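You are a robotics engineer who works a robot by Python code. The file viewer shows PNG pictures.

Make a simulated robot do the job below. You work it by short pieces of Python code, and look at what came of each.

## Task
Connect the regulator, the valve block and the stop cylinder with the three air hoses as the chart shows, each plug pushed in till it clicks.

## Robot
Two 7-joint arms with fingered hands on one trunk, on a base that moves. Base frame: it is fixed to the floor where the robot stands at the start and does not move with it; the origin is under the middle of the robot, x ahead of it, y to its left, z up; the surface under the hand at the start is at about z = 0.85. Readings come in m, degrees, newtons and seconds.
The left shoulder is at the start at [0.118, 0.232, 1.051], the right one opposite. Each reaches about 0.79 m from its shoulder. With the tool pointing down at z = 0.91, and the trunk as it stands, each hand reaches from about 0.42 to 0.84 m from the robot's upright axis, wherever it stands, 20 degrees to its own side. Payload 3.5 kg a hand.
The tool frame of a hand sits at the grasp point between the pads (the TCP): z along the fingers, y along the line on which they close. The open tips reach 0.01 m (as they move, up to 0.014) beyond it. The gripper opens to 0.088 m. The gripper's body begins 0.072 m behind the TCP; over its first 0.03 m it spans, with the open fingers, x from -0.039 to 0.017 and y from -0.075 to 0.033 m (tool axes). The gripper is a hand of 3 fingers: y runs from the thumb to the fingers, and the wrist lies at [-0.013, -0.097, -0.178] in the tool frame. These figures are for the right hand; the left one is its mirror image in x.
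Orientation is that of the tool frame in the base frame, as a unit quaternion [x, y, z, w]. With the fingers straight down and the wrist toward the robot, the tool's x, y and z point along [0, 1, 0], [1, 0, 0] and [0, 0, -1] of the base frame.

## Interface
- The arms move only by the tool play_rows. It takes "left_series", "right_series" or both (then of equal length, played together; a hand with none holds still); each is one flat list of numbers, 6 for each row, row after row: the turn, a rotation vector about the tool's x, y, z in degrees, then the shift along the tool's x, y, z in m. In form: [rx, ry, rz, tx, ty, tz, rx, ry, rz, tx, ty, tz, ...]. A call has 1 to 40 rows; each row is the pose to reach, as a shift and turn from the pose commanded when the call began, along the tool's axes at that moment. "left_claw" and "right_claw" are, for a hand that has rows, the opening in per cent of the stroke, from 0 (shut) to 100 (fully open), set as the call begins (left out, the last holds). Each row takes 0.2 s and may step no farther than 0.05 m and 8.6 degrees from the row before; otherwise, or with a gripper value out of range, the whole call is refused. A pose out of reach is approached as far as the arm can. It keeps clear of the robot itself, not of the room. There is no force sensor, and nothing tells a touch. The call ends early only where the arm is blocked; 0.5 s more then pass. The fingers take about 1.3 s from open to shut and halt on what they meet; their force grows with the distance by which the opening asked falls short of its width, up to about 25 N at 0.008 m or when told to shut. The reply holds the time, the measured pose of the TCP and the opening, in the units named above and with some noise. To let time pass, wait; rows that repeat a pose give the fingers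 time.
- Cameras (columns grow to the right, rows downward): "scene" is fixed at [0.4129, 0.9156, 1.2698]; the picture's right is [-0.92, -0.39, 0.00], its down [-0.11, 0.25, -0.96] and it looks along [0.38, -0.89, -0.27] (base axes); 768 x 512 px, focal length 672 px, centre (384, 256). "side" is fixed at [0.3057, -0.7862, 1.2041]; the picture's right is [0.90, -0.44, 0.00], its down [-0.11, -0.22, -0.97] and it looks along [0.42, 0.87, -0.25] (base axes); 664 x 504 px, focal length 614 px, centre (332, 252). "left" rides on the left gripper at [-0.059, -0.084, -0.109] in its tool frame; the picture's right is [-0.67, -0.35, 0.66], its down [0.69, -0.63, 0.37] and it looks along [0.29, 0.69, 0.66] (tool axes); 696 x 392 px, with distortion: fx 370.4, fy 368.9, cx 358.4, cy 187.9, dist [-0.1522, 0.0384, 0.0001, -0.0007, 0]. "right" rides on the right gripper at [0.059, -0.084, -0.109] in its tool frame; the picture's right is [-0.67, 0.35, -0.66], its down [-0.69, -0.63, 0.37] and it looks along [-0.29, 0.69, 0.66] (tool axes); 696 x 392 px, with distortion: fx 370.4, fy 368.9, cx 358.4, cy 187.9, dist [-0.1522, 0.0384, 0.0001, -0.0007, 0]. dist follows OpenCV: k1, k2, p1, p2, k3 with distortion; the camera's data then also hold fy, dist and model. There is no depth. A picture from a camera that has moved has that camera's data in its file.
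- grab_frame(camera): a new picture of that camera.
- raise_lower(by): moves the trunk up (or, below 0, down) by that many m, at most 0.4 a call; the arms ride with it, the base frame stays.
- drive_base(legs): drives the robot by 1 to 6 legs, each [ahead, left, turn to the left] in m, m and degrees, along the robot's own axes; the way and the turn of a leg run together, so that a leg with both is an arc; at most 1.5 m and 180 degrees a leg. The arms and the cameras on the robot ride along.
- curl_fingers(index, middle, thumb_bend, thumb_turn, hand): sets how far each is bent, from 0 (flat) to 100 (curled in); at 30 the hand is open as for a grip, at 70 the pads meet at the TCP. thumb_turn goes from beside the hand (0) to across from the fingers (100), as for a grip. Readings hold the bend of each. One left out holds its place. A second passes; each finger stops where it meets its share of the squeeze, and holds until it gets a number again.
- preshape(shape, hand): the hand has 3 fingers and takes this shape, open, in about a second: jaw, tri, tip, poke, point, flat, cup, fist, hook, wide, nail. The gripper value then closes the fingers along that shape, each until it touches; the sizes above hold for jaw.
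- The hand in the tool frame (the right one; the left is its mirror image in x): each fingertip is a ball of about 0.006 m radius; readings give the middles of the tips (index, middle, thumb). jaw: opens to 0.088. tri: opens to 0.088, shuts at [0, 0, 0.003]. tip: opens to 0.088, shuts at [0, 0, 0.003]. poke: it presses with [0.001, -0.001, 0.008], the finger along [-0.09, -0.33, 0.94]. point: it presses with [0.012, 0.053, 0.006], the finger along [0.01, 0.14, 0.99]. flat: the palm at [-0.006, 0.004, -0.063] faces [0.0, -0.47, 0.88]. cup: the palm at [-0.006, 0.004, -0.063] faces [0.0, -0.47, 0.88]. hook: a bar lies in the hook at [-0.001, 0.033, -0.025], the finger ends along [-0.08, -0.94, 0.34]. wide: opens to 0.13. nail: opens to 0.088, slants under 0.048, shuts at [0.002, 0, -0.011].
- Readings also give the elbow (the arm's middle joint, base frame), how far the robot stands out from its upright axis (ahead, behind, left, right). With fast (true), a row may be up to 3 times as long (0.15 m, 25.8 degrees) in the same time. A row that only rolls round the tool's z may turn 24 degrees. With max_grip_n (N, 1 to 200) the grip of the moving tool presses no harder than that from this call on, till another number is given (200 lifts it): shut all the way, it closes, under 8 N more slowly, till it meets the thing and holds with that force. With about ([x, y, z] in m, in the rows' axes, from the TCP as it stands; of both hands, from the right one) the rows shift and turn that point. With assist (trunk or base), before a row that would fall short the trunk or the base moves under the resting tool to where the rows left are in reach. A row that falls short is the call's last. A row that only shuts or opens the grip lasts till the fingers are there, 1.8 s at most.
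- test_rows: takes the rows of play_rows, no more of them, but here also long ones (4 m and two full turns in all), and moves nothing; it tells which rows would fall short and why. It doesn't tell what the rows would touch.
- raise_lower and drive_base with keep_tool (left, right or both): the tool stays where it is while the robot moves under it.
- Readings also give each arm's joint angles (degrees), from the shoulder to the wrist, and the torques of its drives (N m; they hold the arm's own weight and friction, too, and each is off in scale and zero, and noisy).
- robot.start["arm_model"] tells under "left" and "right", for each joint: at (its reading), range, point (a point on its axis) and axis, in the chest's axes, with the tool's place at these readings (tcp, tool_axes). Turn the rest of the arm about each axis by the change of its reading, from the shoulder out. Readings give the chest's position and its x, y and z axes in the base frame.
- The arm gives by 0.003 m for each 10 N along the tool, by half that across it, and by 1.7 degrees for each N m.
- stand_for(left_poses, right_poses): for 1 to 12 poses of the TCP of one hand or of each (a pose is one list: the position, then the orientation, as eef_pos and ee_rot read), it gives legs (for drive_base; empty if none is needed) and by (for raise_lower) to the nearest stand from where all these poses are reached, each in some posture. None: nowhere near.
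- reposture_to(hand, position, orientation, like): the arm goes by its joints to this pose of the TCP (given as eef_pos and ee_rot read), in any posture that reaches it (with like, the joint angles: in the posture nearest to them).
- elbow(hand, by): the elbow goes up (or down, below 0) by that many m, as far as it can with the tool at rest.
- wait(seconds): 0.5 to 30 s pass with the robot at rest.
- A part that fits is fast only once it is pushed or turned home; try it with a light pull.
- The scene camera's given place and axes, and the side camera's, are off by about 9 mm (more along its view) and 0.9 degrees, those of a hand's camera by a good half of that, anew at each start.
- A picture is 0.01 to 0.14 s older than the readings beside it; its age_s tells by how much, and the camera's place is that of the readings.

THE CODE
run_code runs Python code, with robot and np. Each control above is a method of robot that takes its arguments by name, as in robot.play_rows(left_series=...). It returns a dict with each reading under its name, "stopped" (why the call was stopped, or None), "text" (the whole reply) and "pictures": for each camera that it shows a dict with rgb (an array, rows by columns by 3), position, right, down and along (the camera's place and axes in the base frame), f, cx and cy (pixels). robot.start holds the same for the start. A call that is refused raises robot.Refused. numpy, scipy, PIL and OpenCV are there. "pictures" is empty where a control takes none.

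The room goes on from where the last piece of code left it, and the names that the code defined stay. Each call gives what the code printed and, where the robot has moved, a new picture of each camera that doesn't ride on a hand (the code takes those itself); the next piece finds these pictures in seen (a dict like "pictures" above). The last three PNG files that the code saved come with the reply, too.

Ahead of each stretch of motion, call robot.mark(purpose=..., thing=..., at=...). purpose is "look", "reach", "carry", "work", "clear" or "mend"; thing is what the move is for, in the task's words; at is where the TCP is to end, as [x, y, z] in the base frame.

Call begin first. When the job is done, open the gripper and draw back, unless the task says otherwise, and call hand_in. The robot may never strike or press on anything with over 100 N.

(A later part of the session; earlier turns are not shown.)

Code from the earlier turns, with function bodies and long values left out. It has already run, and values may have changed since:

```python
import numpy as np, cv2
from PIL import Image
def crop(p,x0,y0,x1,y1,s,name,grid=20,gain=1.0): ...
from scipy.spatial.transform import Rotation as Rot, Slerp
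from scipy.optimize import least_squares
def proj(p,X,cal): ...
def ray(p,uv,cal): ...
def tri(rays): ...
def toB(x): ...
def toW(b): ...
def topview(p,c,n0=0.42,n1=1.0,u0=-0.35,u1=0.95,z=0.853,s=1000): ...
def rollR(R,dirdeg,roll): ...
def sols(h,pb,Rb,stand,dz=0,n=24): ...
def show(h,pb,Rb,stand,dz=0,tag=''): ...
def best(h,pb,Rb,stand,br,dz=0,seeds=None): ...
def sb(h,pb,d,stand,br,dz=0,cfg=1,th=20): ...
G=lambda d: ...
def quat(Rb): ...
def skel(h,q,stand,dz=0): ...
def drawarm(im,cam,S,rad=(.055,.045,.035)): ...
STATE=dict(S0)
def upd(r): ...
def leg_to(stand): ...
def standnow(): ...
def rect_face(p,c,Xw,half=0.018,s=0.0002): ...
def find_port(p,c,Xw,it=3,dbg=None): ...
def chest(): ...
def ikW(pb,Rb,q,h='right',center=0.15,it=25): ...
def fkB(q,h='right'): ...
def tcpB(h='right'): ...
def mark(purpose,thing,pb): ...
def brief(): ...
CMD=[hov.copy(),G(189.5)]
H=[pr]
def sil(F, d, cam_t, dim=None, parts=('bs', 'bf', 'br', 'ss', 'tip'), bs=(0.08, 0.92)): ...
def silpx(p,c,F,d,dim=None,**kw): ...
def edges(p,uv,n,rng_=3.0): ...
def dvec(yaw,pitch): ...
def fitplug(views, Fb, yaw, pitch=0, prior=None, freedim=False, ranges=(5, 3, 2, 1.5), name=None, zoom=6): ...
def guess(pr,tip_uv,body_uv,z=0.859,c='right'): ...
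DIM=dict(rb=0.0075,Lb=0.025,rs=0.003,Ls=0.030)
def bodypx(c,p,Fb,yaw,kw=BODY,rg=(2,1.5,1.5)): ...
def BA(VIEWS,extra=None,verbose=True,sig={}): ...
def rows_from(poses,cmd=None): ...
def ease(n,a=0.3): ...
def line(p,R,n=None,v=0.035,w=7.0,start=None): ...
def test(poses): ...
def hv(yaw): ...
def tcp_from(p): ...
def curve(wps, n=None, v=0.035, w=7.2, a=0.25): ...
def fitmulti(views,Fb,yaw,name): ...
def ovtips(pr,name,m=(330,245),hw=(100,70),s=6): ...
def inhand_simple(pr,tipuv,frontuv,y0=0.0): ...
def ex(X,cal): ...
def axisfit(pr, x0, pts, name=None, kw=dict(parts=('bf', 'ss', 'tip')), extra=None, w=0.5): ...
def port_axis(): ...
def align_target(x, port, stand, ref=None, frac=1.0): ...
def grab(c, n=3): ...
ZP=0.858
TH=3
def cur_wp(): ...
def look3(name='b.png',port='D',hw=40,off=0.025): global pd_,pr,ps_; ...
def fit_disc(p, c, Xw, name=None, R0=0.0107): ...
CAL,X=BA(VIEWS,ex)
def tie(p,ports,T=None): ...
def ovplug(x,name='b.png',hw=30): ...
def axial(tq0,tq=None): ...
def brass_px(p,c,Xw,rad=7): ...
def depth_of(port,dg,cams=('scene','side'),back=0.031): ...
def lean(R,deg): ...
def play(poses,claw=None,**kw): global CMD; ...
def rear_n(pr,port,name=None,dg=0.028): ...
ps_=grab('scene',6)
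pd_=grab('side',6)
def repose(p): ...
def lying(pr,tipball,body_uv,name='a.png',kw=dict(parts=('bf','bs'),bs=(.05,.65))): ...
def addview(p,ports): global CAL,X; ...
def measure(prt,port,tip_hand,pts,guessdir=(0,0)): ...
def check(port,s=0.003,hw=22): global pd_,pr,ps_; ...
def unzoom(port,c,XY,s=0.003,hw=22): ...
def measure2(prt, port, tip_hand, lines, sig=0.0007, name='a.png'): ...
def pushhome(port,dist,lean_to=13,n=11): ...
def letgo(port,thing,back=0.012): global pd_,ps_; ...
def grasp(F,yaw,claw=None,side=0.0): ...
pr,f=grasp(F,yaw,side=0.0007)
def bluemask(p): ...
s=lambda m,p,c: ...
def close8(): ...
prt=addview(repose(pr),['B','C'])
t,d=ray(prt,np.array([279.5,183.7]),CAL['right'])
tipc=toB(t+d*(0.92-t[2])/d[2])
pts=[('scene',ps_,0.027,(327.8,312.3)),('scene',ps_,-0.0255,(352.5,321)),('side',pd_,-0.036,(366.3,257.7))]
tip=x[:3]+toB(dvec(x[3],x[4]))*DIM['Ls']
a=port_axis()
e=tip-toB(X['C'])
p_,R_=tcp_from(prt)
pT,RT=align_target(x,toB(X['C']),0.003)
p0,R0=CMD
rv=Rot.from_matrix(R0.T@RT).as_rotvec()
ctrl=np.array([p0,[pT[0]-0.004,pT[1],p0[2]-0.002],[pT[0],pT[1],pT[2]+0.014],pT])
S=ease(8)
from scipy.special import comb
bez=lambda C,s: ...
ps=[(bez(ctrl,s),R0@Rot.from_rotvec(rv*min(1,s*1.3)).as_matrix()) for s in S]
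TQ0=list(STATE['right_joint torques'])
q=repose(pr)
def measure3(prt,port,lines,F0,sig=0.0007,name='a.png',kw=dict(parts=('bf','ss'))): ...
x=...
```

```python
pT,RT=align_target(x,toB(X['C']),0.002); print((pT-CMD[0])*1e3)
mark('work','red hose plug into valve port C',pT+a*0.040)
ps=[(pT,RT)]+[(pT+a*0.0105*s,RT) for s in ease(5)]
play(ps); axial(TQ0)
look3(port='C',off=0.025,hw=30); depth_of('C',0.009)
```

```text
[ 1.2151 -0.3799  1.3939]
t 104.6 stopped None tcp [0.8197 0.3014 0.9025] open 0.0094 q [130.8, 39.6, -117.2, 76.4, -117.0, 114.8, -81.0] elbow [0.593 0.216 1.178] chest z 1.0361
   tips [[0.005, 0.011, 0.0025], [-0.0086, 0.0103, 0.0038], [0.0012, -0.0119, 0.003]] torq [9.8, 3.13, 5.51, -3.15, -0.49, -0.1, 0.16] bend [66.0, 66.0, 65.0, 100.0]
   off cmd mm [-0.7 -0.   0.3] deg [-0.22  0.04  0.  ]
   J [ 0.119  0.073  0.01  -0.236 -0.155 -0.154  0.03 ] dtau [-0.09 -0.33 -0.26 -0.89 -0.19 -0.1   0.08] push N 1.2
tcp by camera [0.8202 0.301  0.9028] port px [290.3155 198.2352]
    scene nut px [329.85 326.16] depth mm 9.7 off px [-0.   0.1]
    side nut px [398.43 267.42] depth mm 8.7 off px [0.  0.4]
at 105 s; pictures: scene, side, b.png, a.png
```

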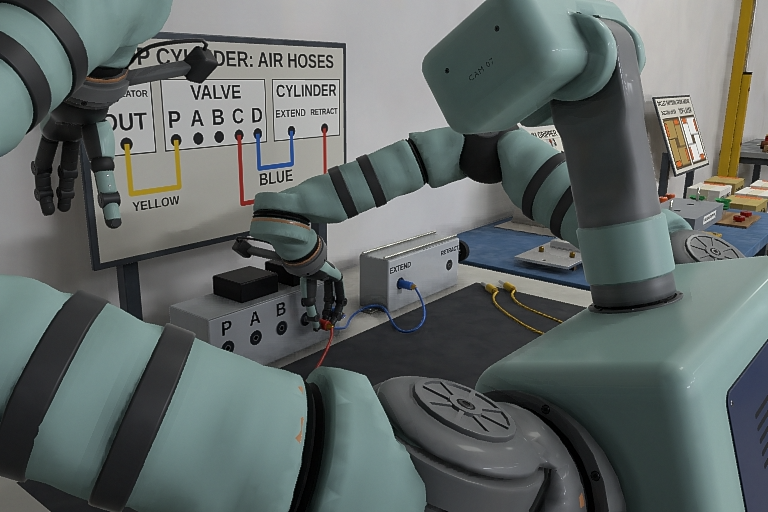

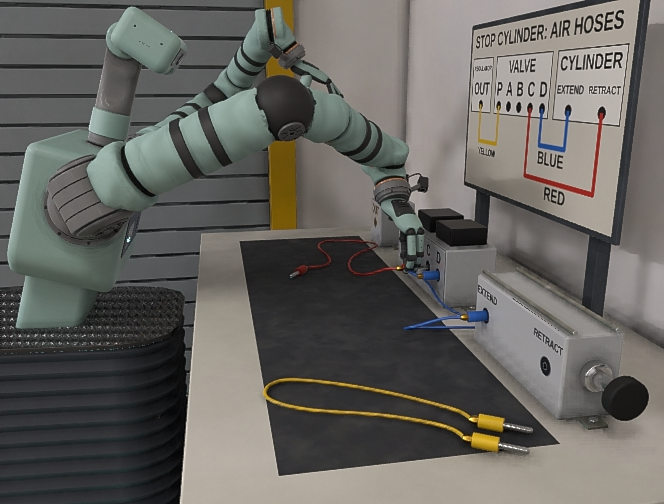

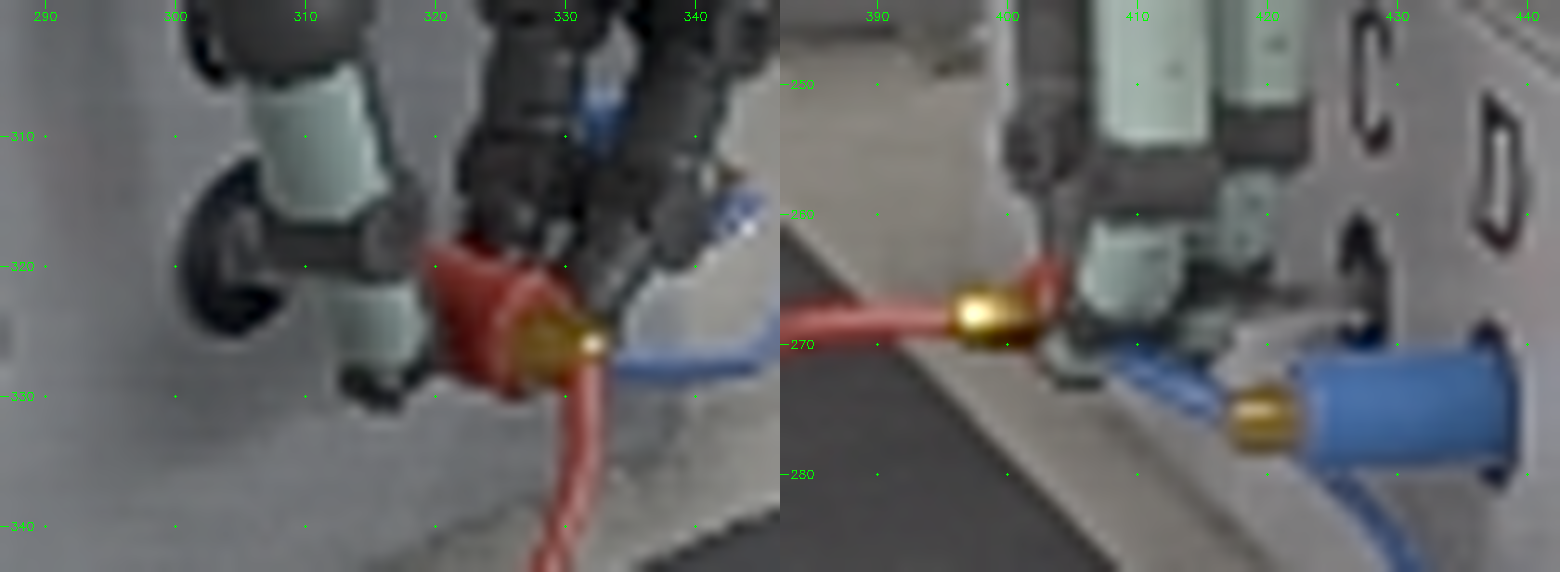

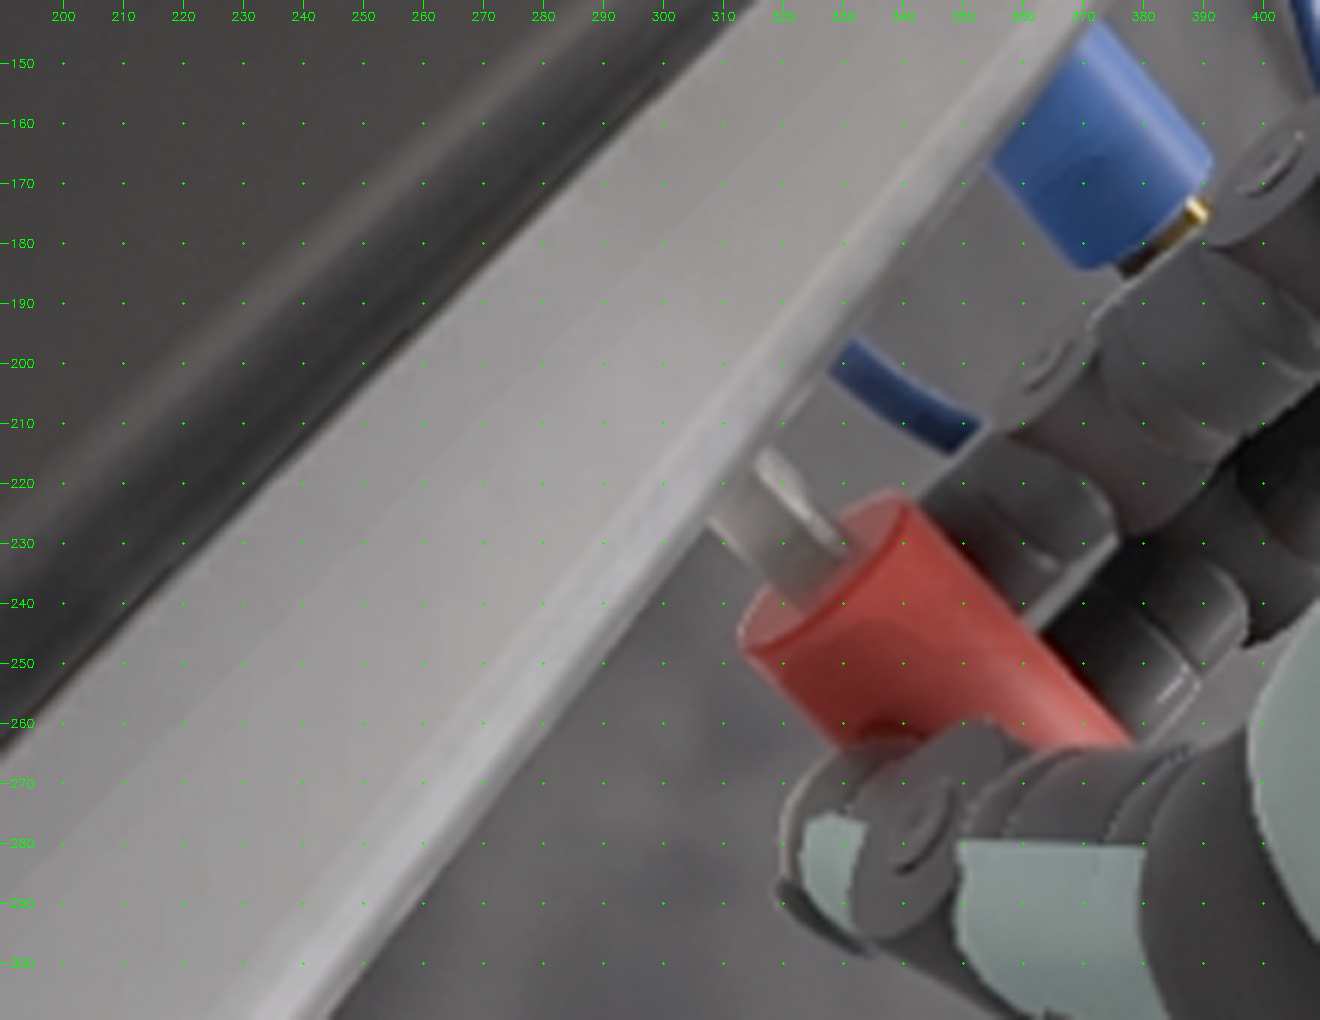

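```python
print(cur_wp())
pushhome('C',0.030)
look3(port='C',off=0.02,hw=25); depth_of('C',0.03)
```

```text
[np.float64(0.8203601677594518), np.float64(0.3013761204546082), np.float64(0.9021781895597789), np.float64(4.709124882997217), np.float64(0.29636379359612663)]
t 106.9 stopped None tcp [0.8433 0.3013 0.9014] open 0.0074 q [128.7, 41.2, -114.0, 79.6, -125.0, 109.7, -68.6] elbow [0.594 0.202 1.168] chest z 1.0358
   tips [[0.0024, 0.0095, 0.0029], [-0.0072, 0.0091, 0.0034], [-0.0018, -0.0104, 0.0019]] torq [12.67, 5.0, 6.37, -7.36, -3.6, -3.09, 0.48] bend [67.0, 67.0, 65.0, 100.0]
   off cmd mm [-7.1 -0.3 -0.8] deg [-0.12  0.76 -0.32]
   J [ 0.119  0.075  0.015 -0.232 -0.156 -0.144  0.028] dtau [ 2.78  1.54  0.6  -5.1  -3.3  -3.09  0.4 ] push N 20.9
tcp by camera [0.8434 0.302  0.9024] port px [329.5904 241.6174]
    scene nut px [319.78 323.34] depth mm 30.2 off px [ 0.1 -0.2]
    side nut px [410.13 267.2 ] depth mm 29.7 off px [-0. -0.]
at 107 s; pictures: scene, side, b.png, a.png
```

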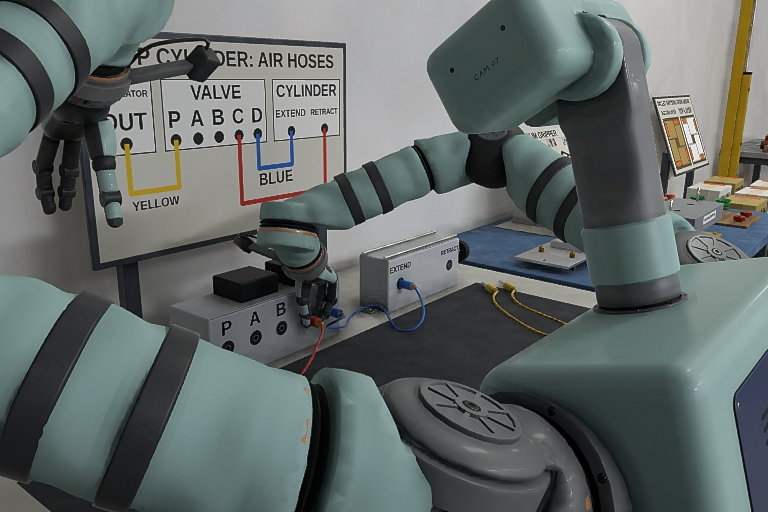

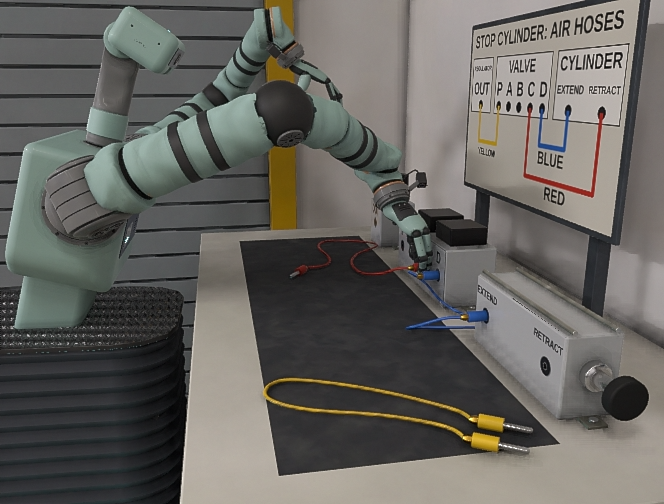

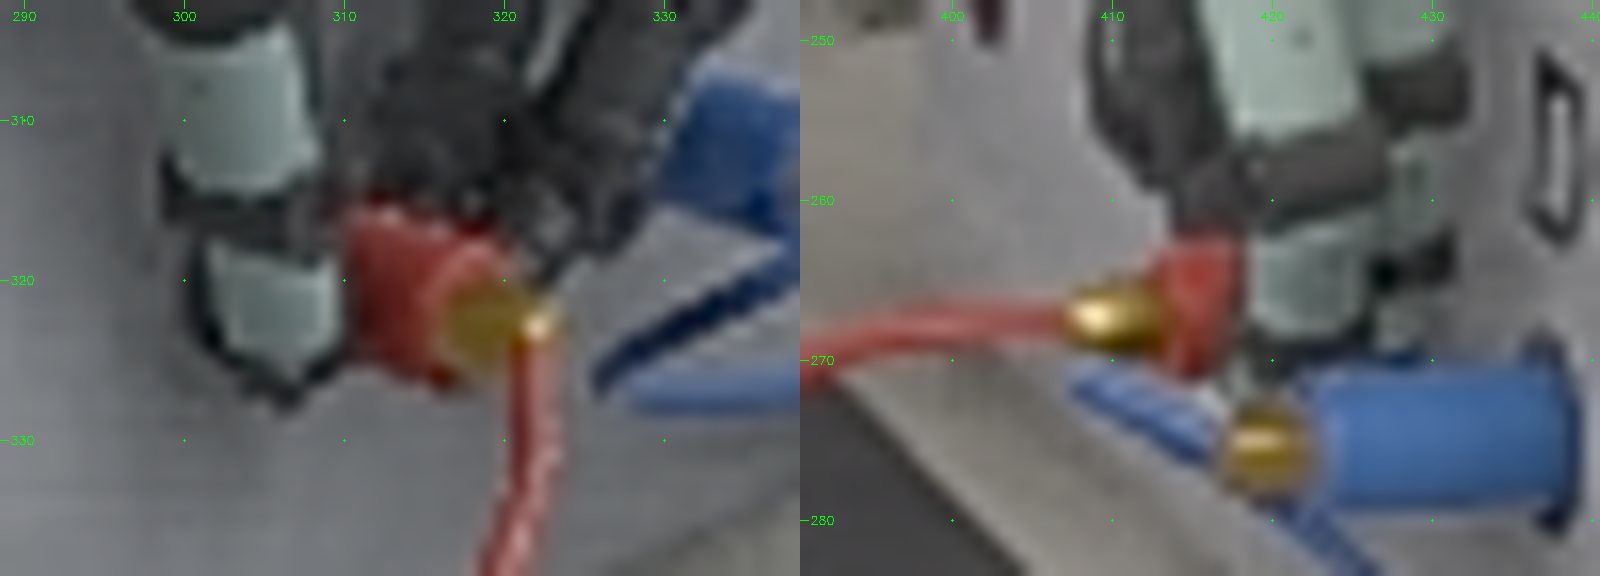

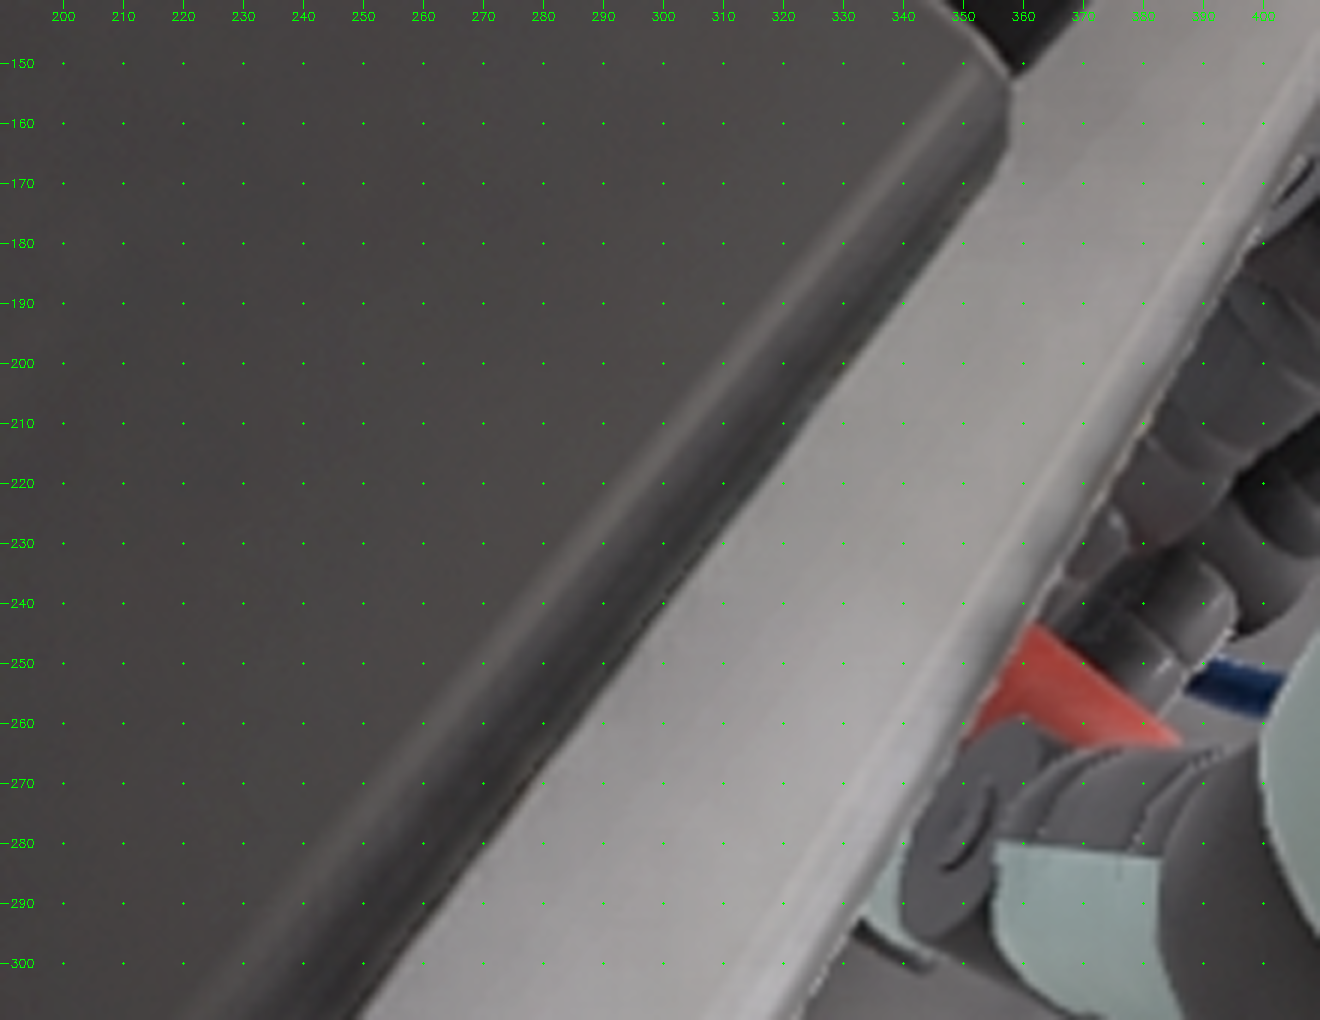

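```python
ps_=grab('scene',12); pd_=grab('side',12)
for k in('C','D','EXT'):
    try: print(k); depth_of(k,0.03,cams=('side',))
    except Exception as e: print(e)
T=[]
for k in('C','D'):
    F=toW(toB(X[k])); d=toW(a); m=proj(pd_,F-d*.02,CAL['side']); z=22
    im=cv2.warpAffine(pd_['rgb'],np.array([[z,0,400-z*m[0]],[0,z,200-z*m[1]]]),(800,400),flags=cv2.INTER_CUBIC); im=np.clip(255*(im/255.)**(1/1.3),0,255).astype(np.uint8).copy()
    for s,r in((0.0255,.0076),(0.036,.003)):
        for th in np.linspace(0,2*np.pi,24):
            k_=proj(pd_,F-d*s+r*(np.cos(th)*np.array([0,0,1.])+np.sin(th)*np.cross([0,0,1.],d)),CAL['side']); cv2.circle(im,tuple(np.round((k_-m)*z+[400,200]).astype(int).tolist()),1,(0,255,0),-1)
    T.append(im)
Image.fromarray(np.vstack(T)).save('a.png')
```

```text
C
    side nut px [410.37 267.32] depth mm 30.2 off px [-0.  -0.2]
D
    side nut px [419.48 275.29] depth mm 30.0 off px [0.  0.4]
EXT
    side nut px [464.23 316.95] depth mm 30.5 off px [-0.  -0.3]
at 107 s; pictures: a.png
```

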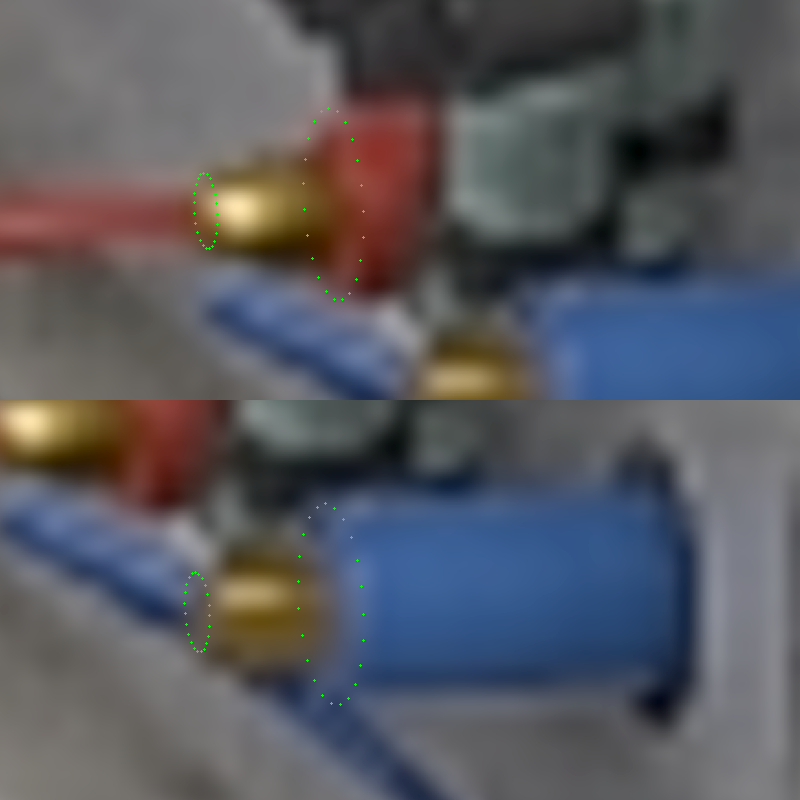

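```python
letgo('C','red hose plug in valve port C',back=0.0115)
```

```text
t 108.0 stopped None tcp [0.8417 0.3027 0.9029] open 0.0068 q [129.6, 42.5, -113.9, 83.0, -125.7, 109.8, -66.6] elbow [0.589 0.198 1.172] chest z 1.0356
   tips [[0.0044, 0.0096, 0.0029], [-0.0078, 0.0092, 0.0042], [0.0001, -0.0102, 0.0011]] torq [9.8, 3.8, 5.73, -1.2, 0.25, 0.94, 0.01] bend [67.0, 67.0, 66.0, 100.0]
   off cmd mm [2.9 1.2 0.7] deg [-0.24  0.03 -0.12]
   J [ 0.118  0.074  0.017 -0.237 -0.16  -0.141  0.028] dtau [-0.09  0.34 -0.04  1.06  0.55  0.94 -0.07] push N -4.7
    scene nut px [319.7  323.33] depth mm 30.4 off px [ 0.1 -0.2]
    side nut px [410.04 267.29] depth mm 29.6 off px [-0.  -0.1]
t 109.9 stopped None tcp [0.8156 0.3017 0.912 ] open 0.0278 q [132.0, 45.0, -113.9, 89.6, -125.6, 111.4, -64.0] elbow [0.583 0.189 1.188] chest z 1.0353
   tips [[0.0053, 0.0206, 0.0033], [-0.0092, 0.0199, 0.0027], [0.0007, -0.021, 0.0035]] torq [9.53, 2.66, 6.29, -2.55, -0.27, 0.07, 0.04] bend [57.0, 57.0, 58.0, 100.0]
   off cmd mm [ 1.5 -0.5 -0.4] deg [-0.24  0.03 -0.12]
tcp by camera [0.8139 0.3024 0.9125] port px [265.1765 206.31  ]
   body front by its rear rim [0.8522 0.3008 0.9003] depth mm 28.0
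at 110 s; pictures: scene, side, b.png, a.png, c.png
```

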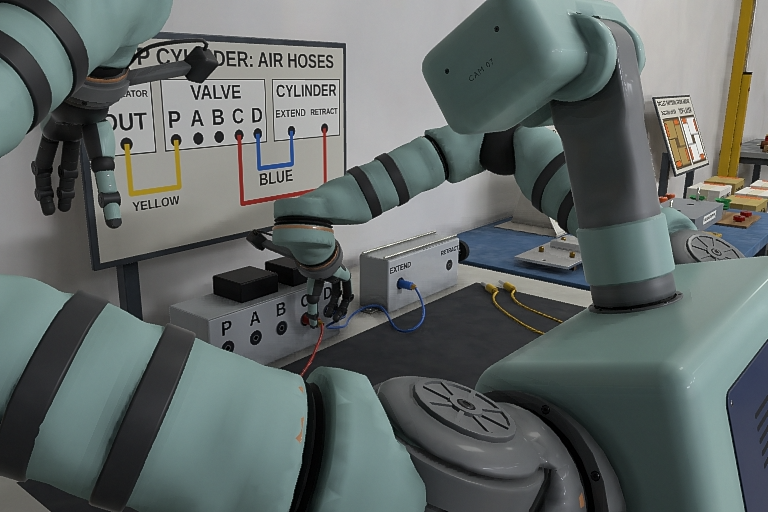

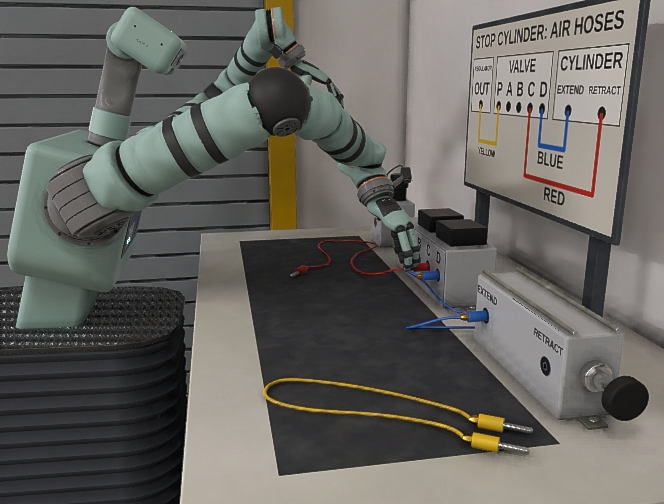

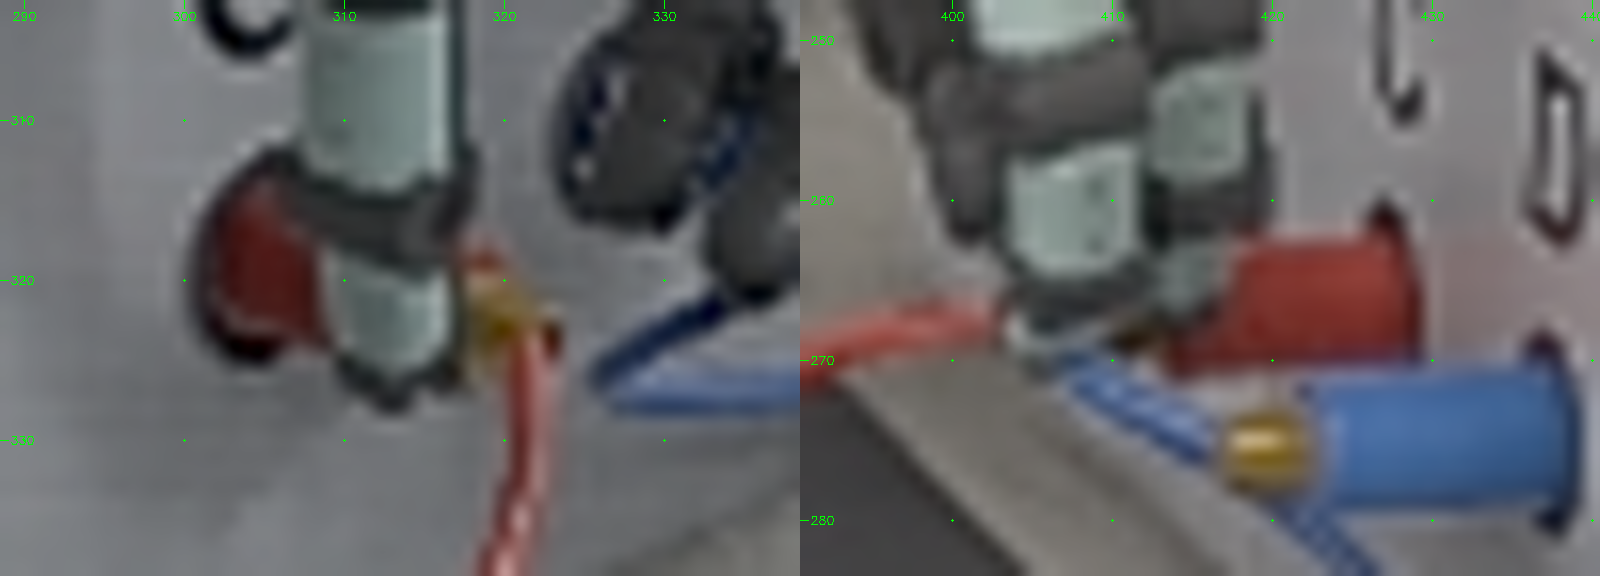

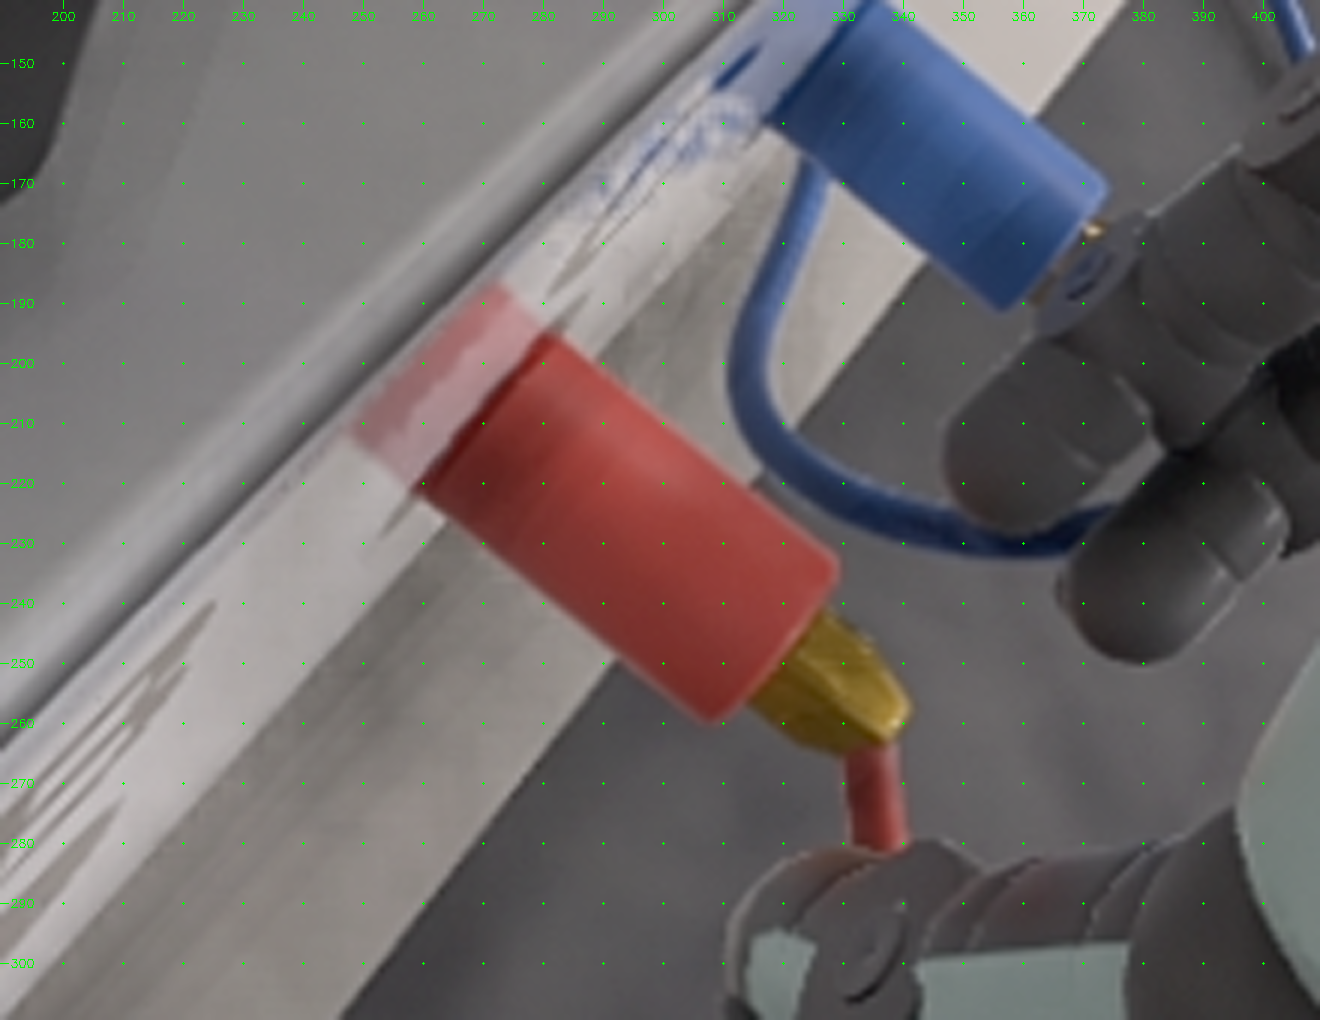

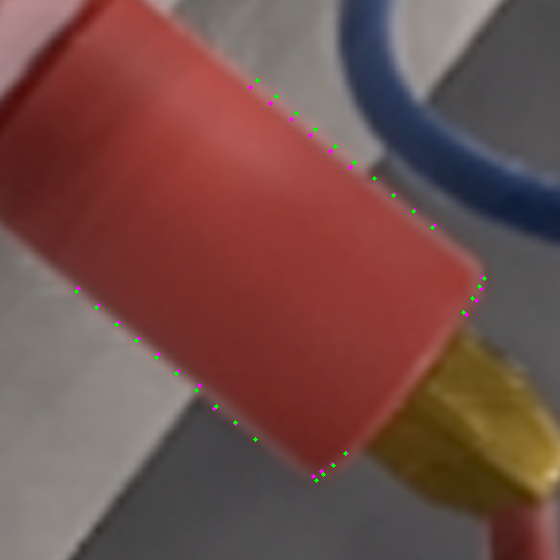

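```python
q=repose(pr); rear_n(q,'C',None,0.03); rear_n(q,'D','c.png',0.03)
crop(pr,235,175,305,240,14,'a.png',grid=10,gain=1.4)
crop(pd_,275,225,415,295,10,'b.png',grid=10,gain=1.6)
Image.fromarray(pr['rgb']).resize((1392,784)).save('c.png')
```

```text
body front by its rear rim [0.8522 0.3008 0.9003] depth mm 28.0
   body front by its rear rim [0.8524 0.2509 0.9003] depth mm 27.9
at 110 s; pictures: a.png, b.png, c.png
```

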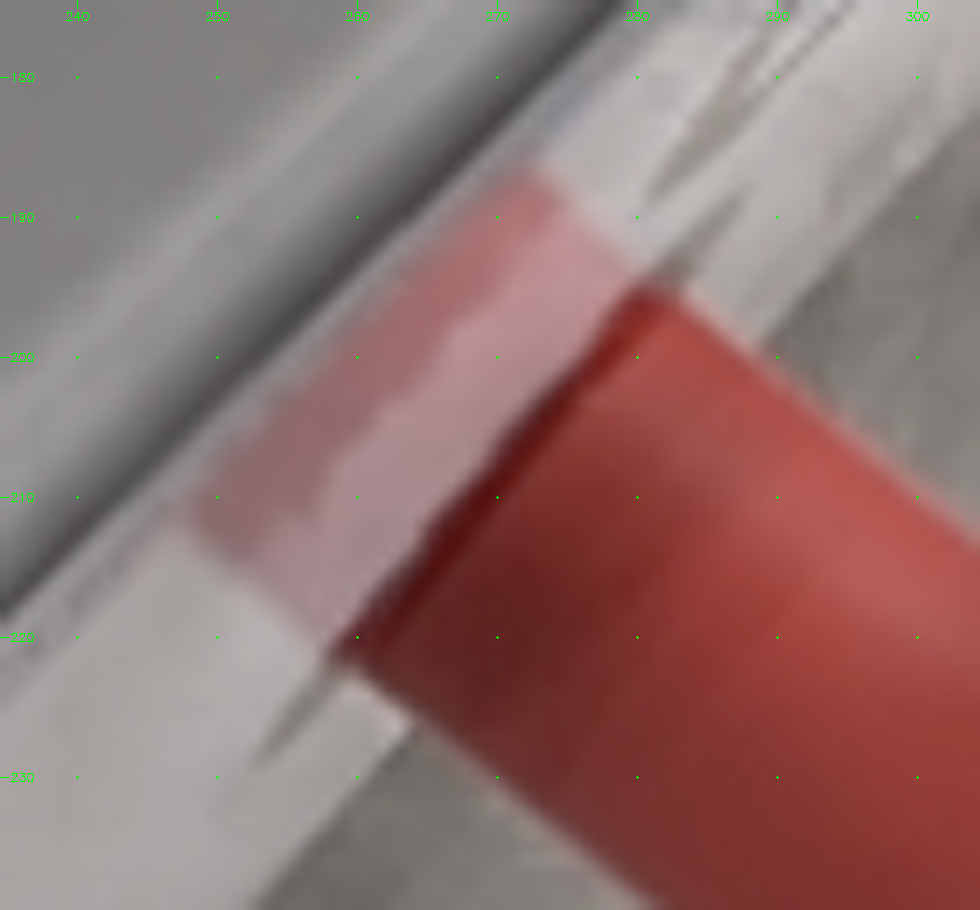

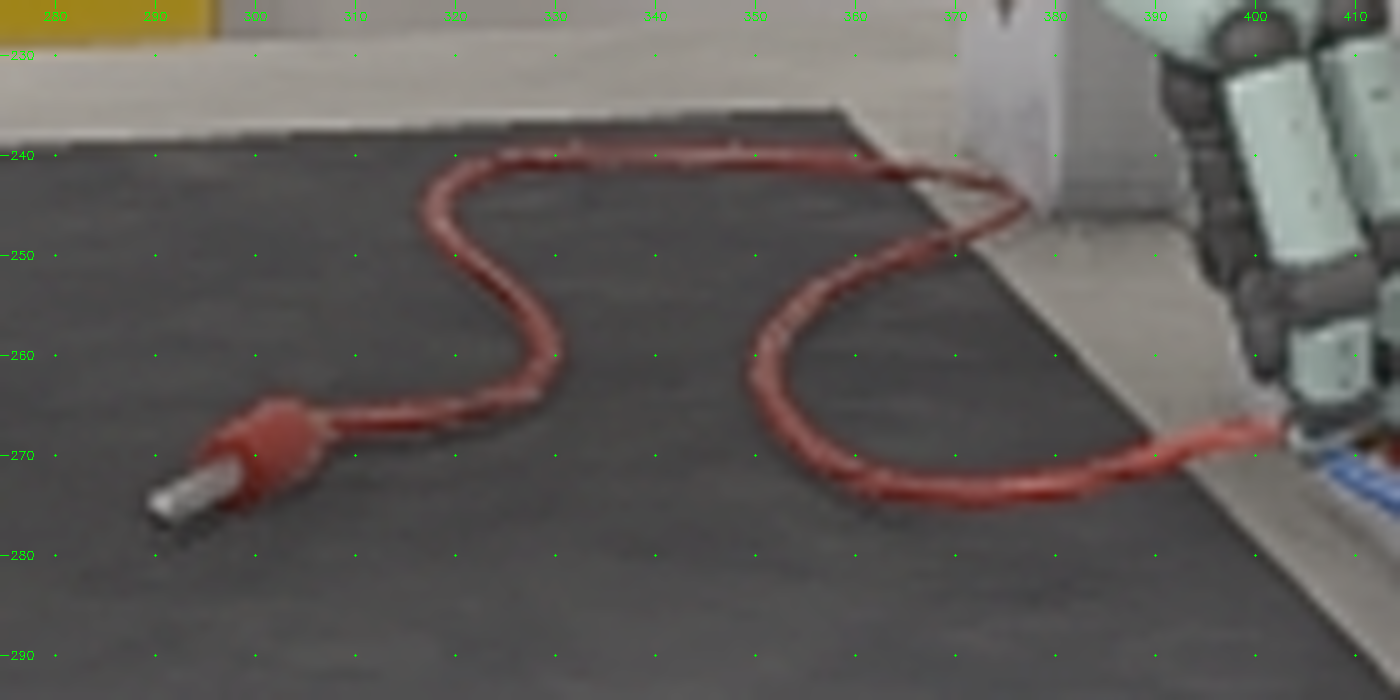

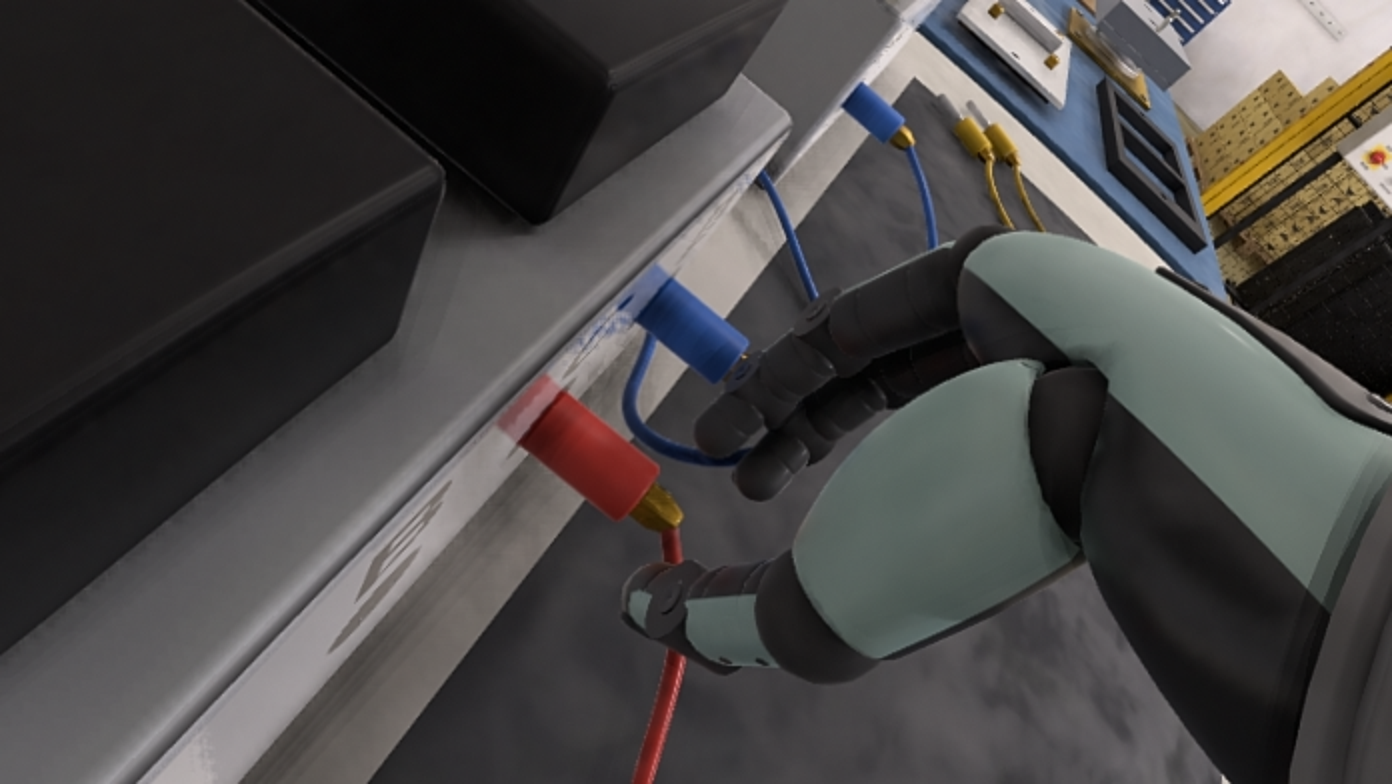

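```python
def onb(p,c,uv,z):
    t,d=ray(p,np.array(uv,float),CAL[c]); return toB(t+d*(z-t[2])/d[2])
tipb=onb(pd_,'side',(291.2,275.0),ZP); bodyb=onb(pd_,'side',(300.5,269.7),ZP); print(tipb,bodyb,np.degrees(np.arctan2(*(tipb-bodyb)[[1,0]]))%360,np.linalg.norm(tipb-bodyb))
hose=[(307,266.5),(318,265.7),(327.5,263.5),(329.3,259),(325,253),(319,247.5),(319,243),(325,240.7),(340,240),(360,240.8),(372,242.5),(376.5,244.8),(369,248.5),(357,253),(351,260),(353,267),(361,272.3),(372,273.5)]
Hh=np.array([onb(pd_,'side',k,0.8525) for k in hose]); print(Hh[:,:2].round(3).tolist(), np.linalg.norm(np.diff(Hh,axis=0),axis=1).sum())
Image.fromarray(topview(pd_,'side',0.45,0.95,-0.3,0.9,s=1200)).save('a.png')
```

```text
[0.6294 0.4285 0.858 ] [0.6512 0.4597 0.858 ] 235.07887408126408 0.038061848707744275
[[0.669, 0.497], [0.692, 0.499], [0.714, 0.511], [0.723, 0.544], [0.722, 0.593], [0.717, 0.641], [0.723, 0.681], [0.74, 0.7], [0.776, 0.701], [0.821, 0.685], [0.845, 0.664], [0.85, 0.642], [0.825, 0.613], [0.791, 0.58], [0.766, 0.528], [0.76, 0.478], [0.767, 0.439], [0.787, 0.428]] 0.6388044825591038
at 110 s; pictures: a.png
```

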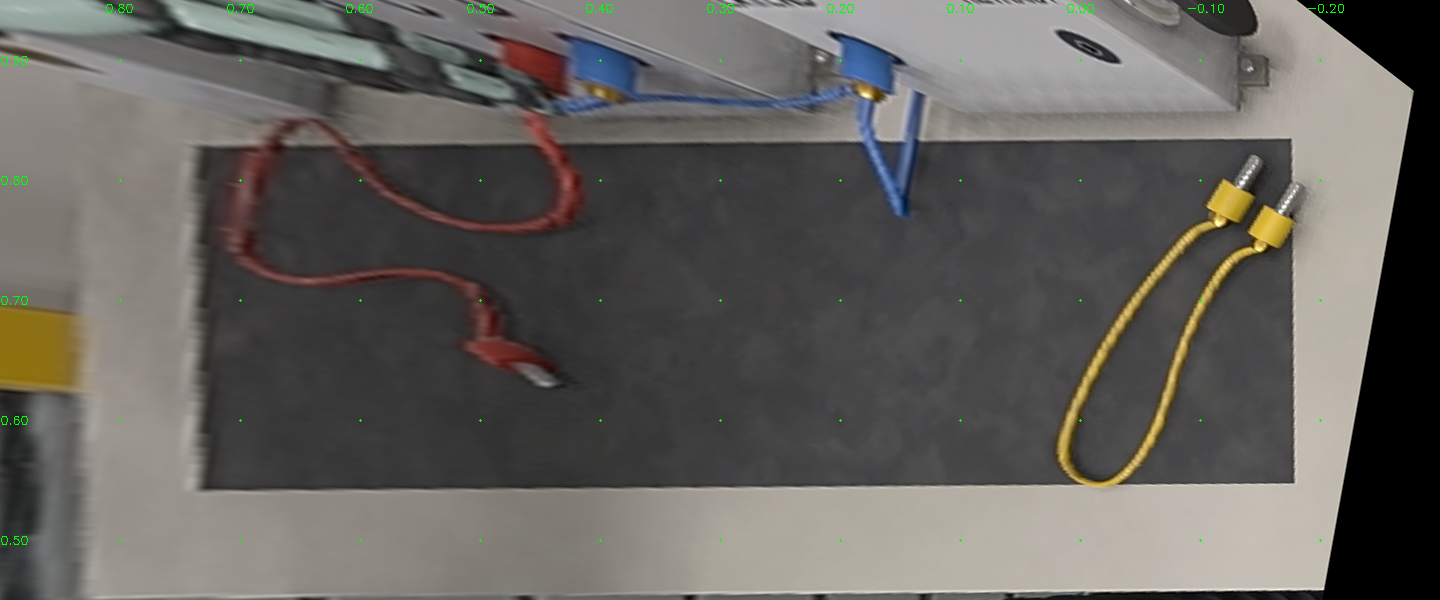

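```python
w0=cur_wp(); print(w0)
ps=curve([w0,[0.785,0.318,0.937,w0[3]-15,11],[0.69,0.42,0.93,-90,5],[0.653,0.461,0.890,-122,TH]])
print(len(ps)); t=robot.test_rows(right_series=rows_from(ps))['text']; print(t)
```

```text
[np.float64(0.8141845453365151), np.float64(0.30217496588061954), np.float64(0.9123530826171625), np.float64(4.822325852055105), np.float64(12.963225804268692)]
22
every row is in reach
right fingertips at the last pose, as now bent (base frame): [[0.735, 0.281, 0.887], [0.745, 0.29, 0.887], [0.766, 0.254, 0.887]]
at 110 s; pictures: scene, side
```

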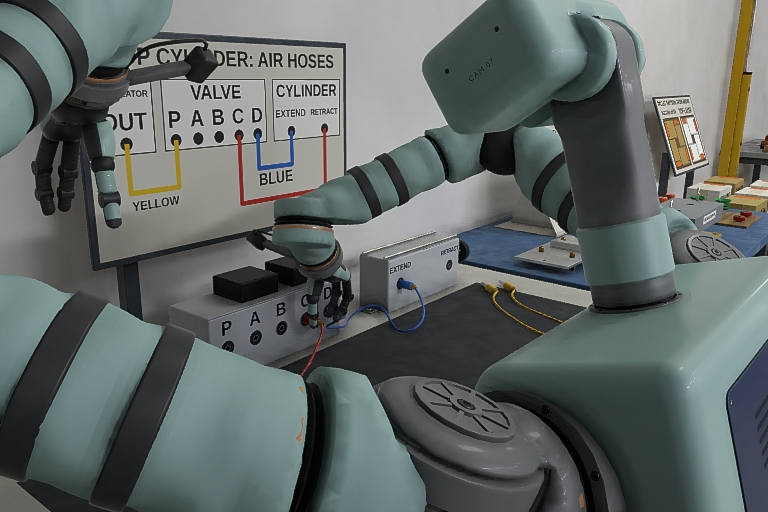

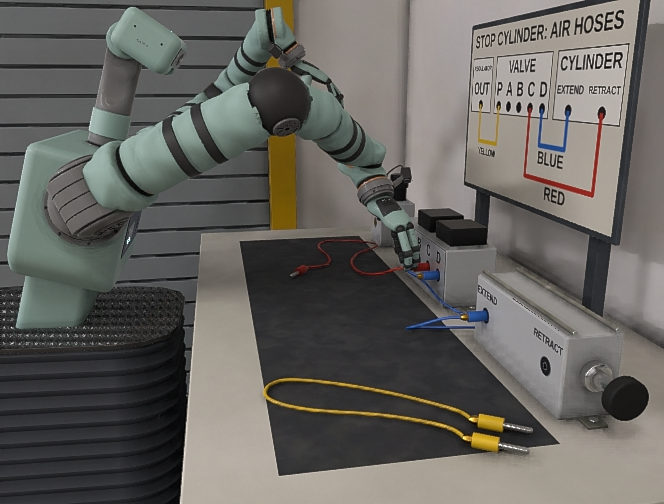

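```python
mark('reach','second plug of the red hose',[0.653,0.461,0.8588])
play(ps,claw=38)
pr=grab('right',3); H.append(pr); crop(pr,190,150,410,330,6,'a.png',grid=10,gain=1.4)
```

```text
t 114.7 stopped None tcp [0.6512 0.4607 0.8902] open 0.0329 q [99.4, 40.3, -65.3, 89.6, -90.2, 110.8, 68.7] elbow [0.614 0.173 1.04 ] chest z 1.0347
   tips [[0.0047, 0.0221, 0.0032], [-0.0099, 0.0237, 0.0026], [-0.0002, -0.0224, 0.0032]] torq [9.16, 3.73, 9.2, 0.6, 0.38, 0.16, 0.07] bend [55.0, 55.0, 55.0, 100.0]
   off cmd mm [-1.8 -0.3  0.2] deg [-0.16  0.11  0.1 ]
at 115 s; pictures: scene, side, a.png
```

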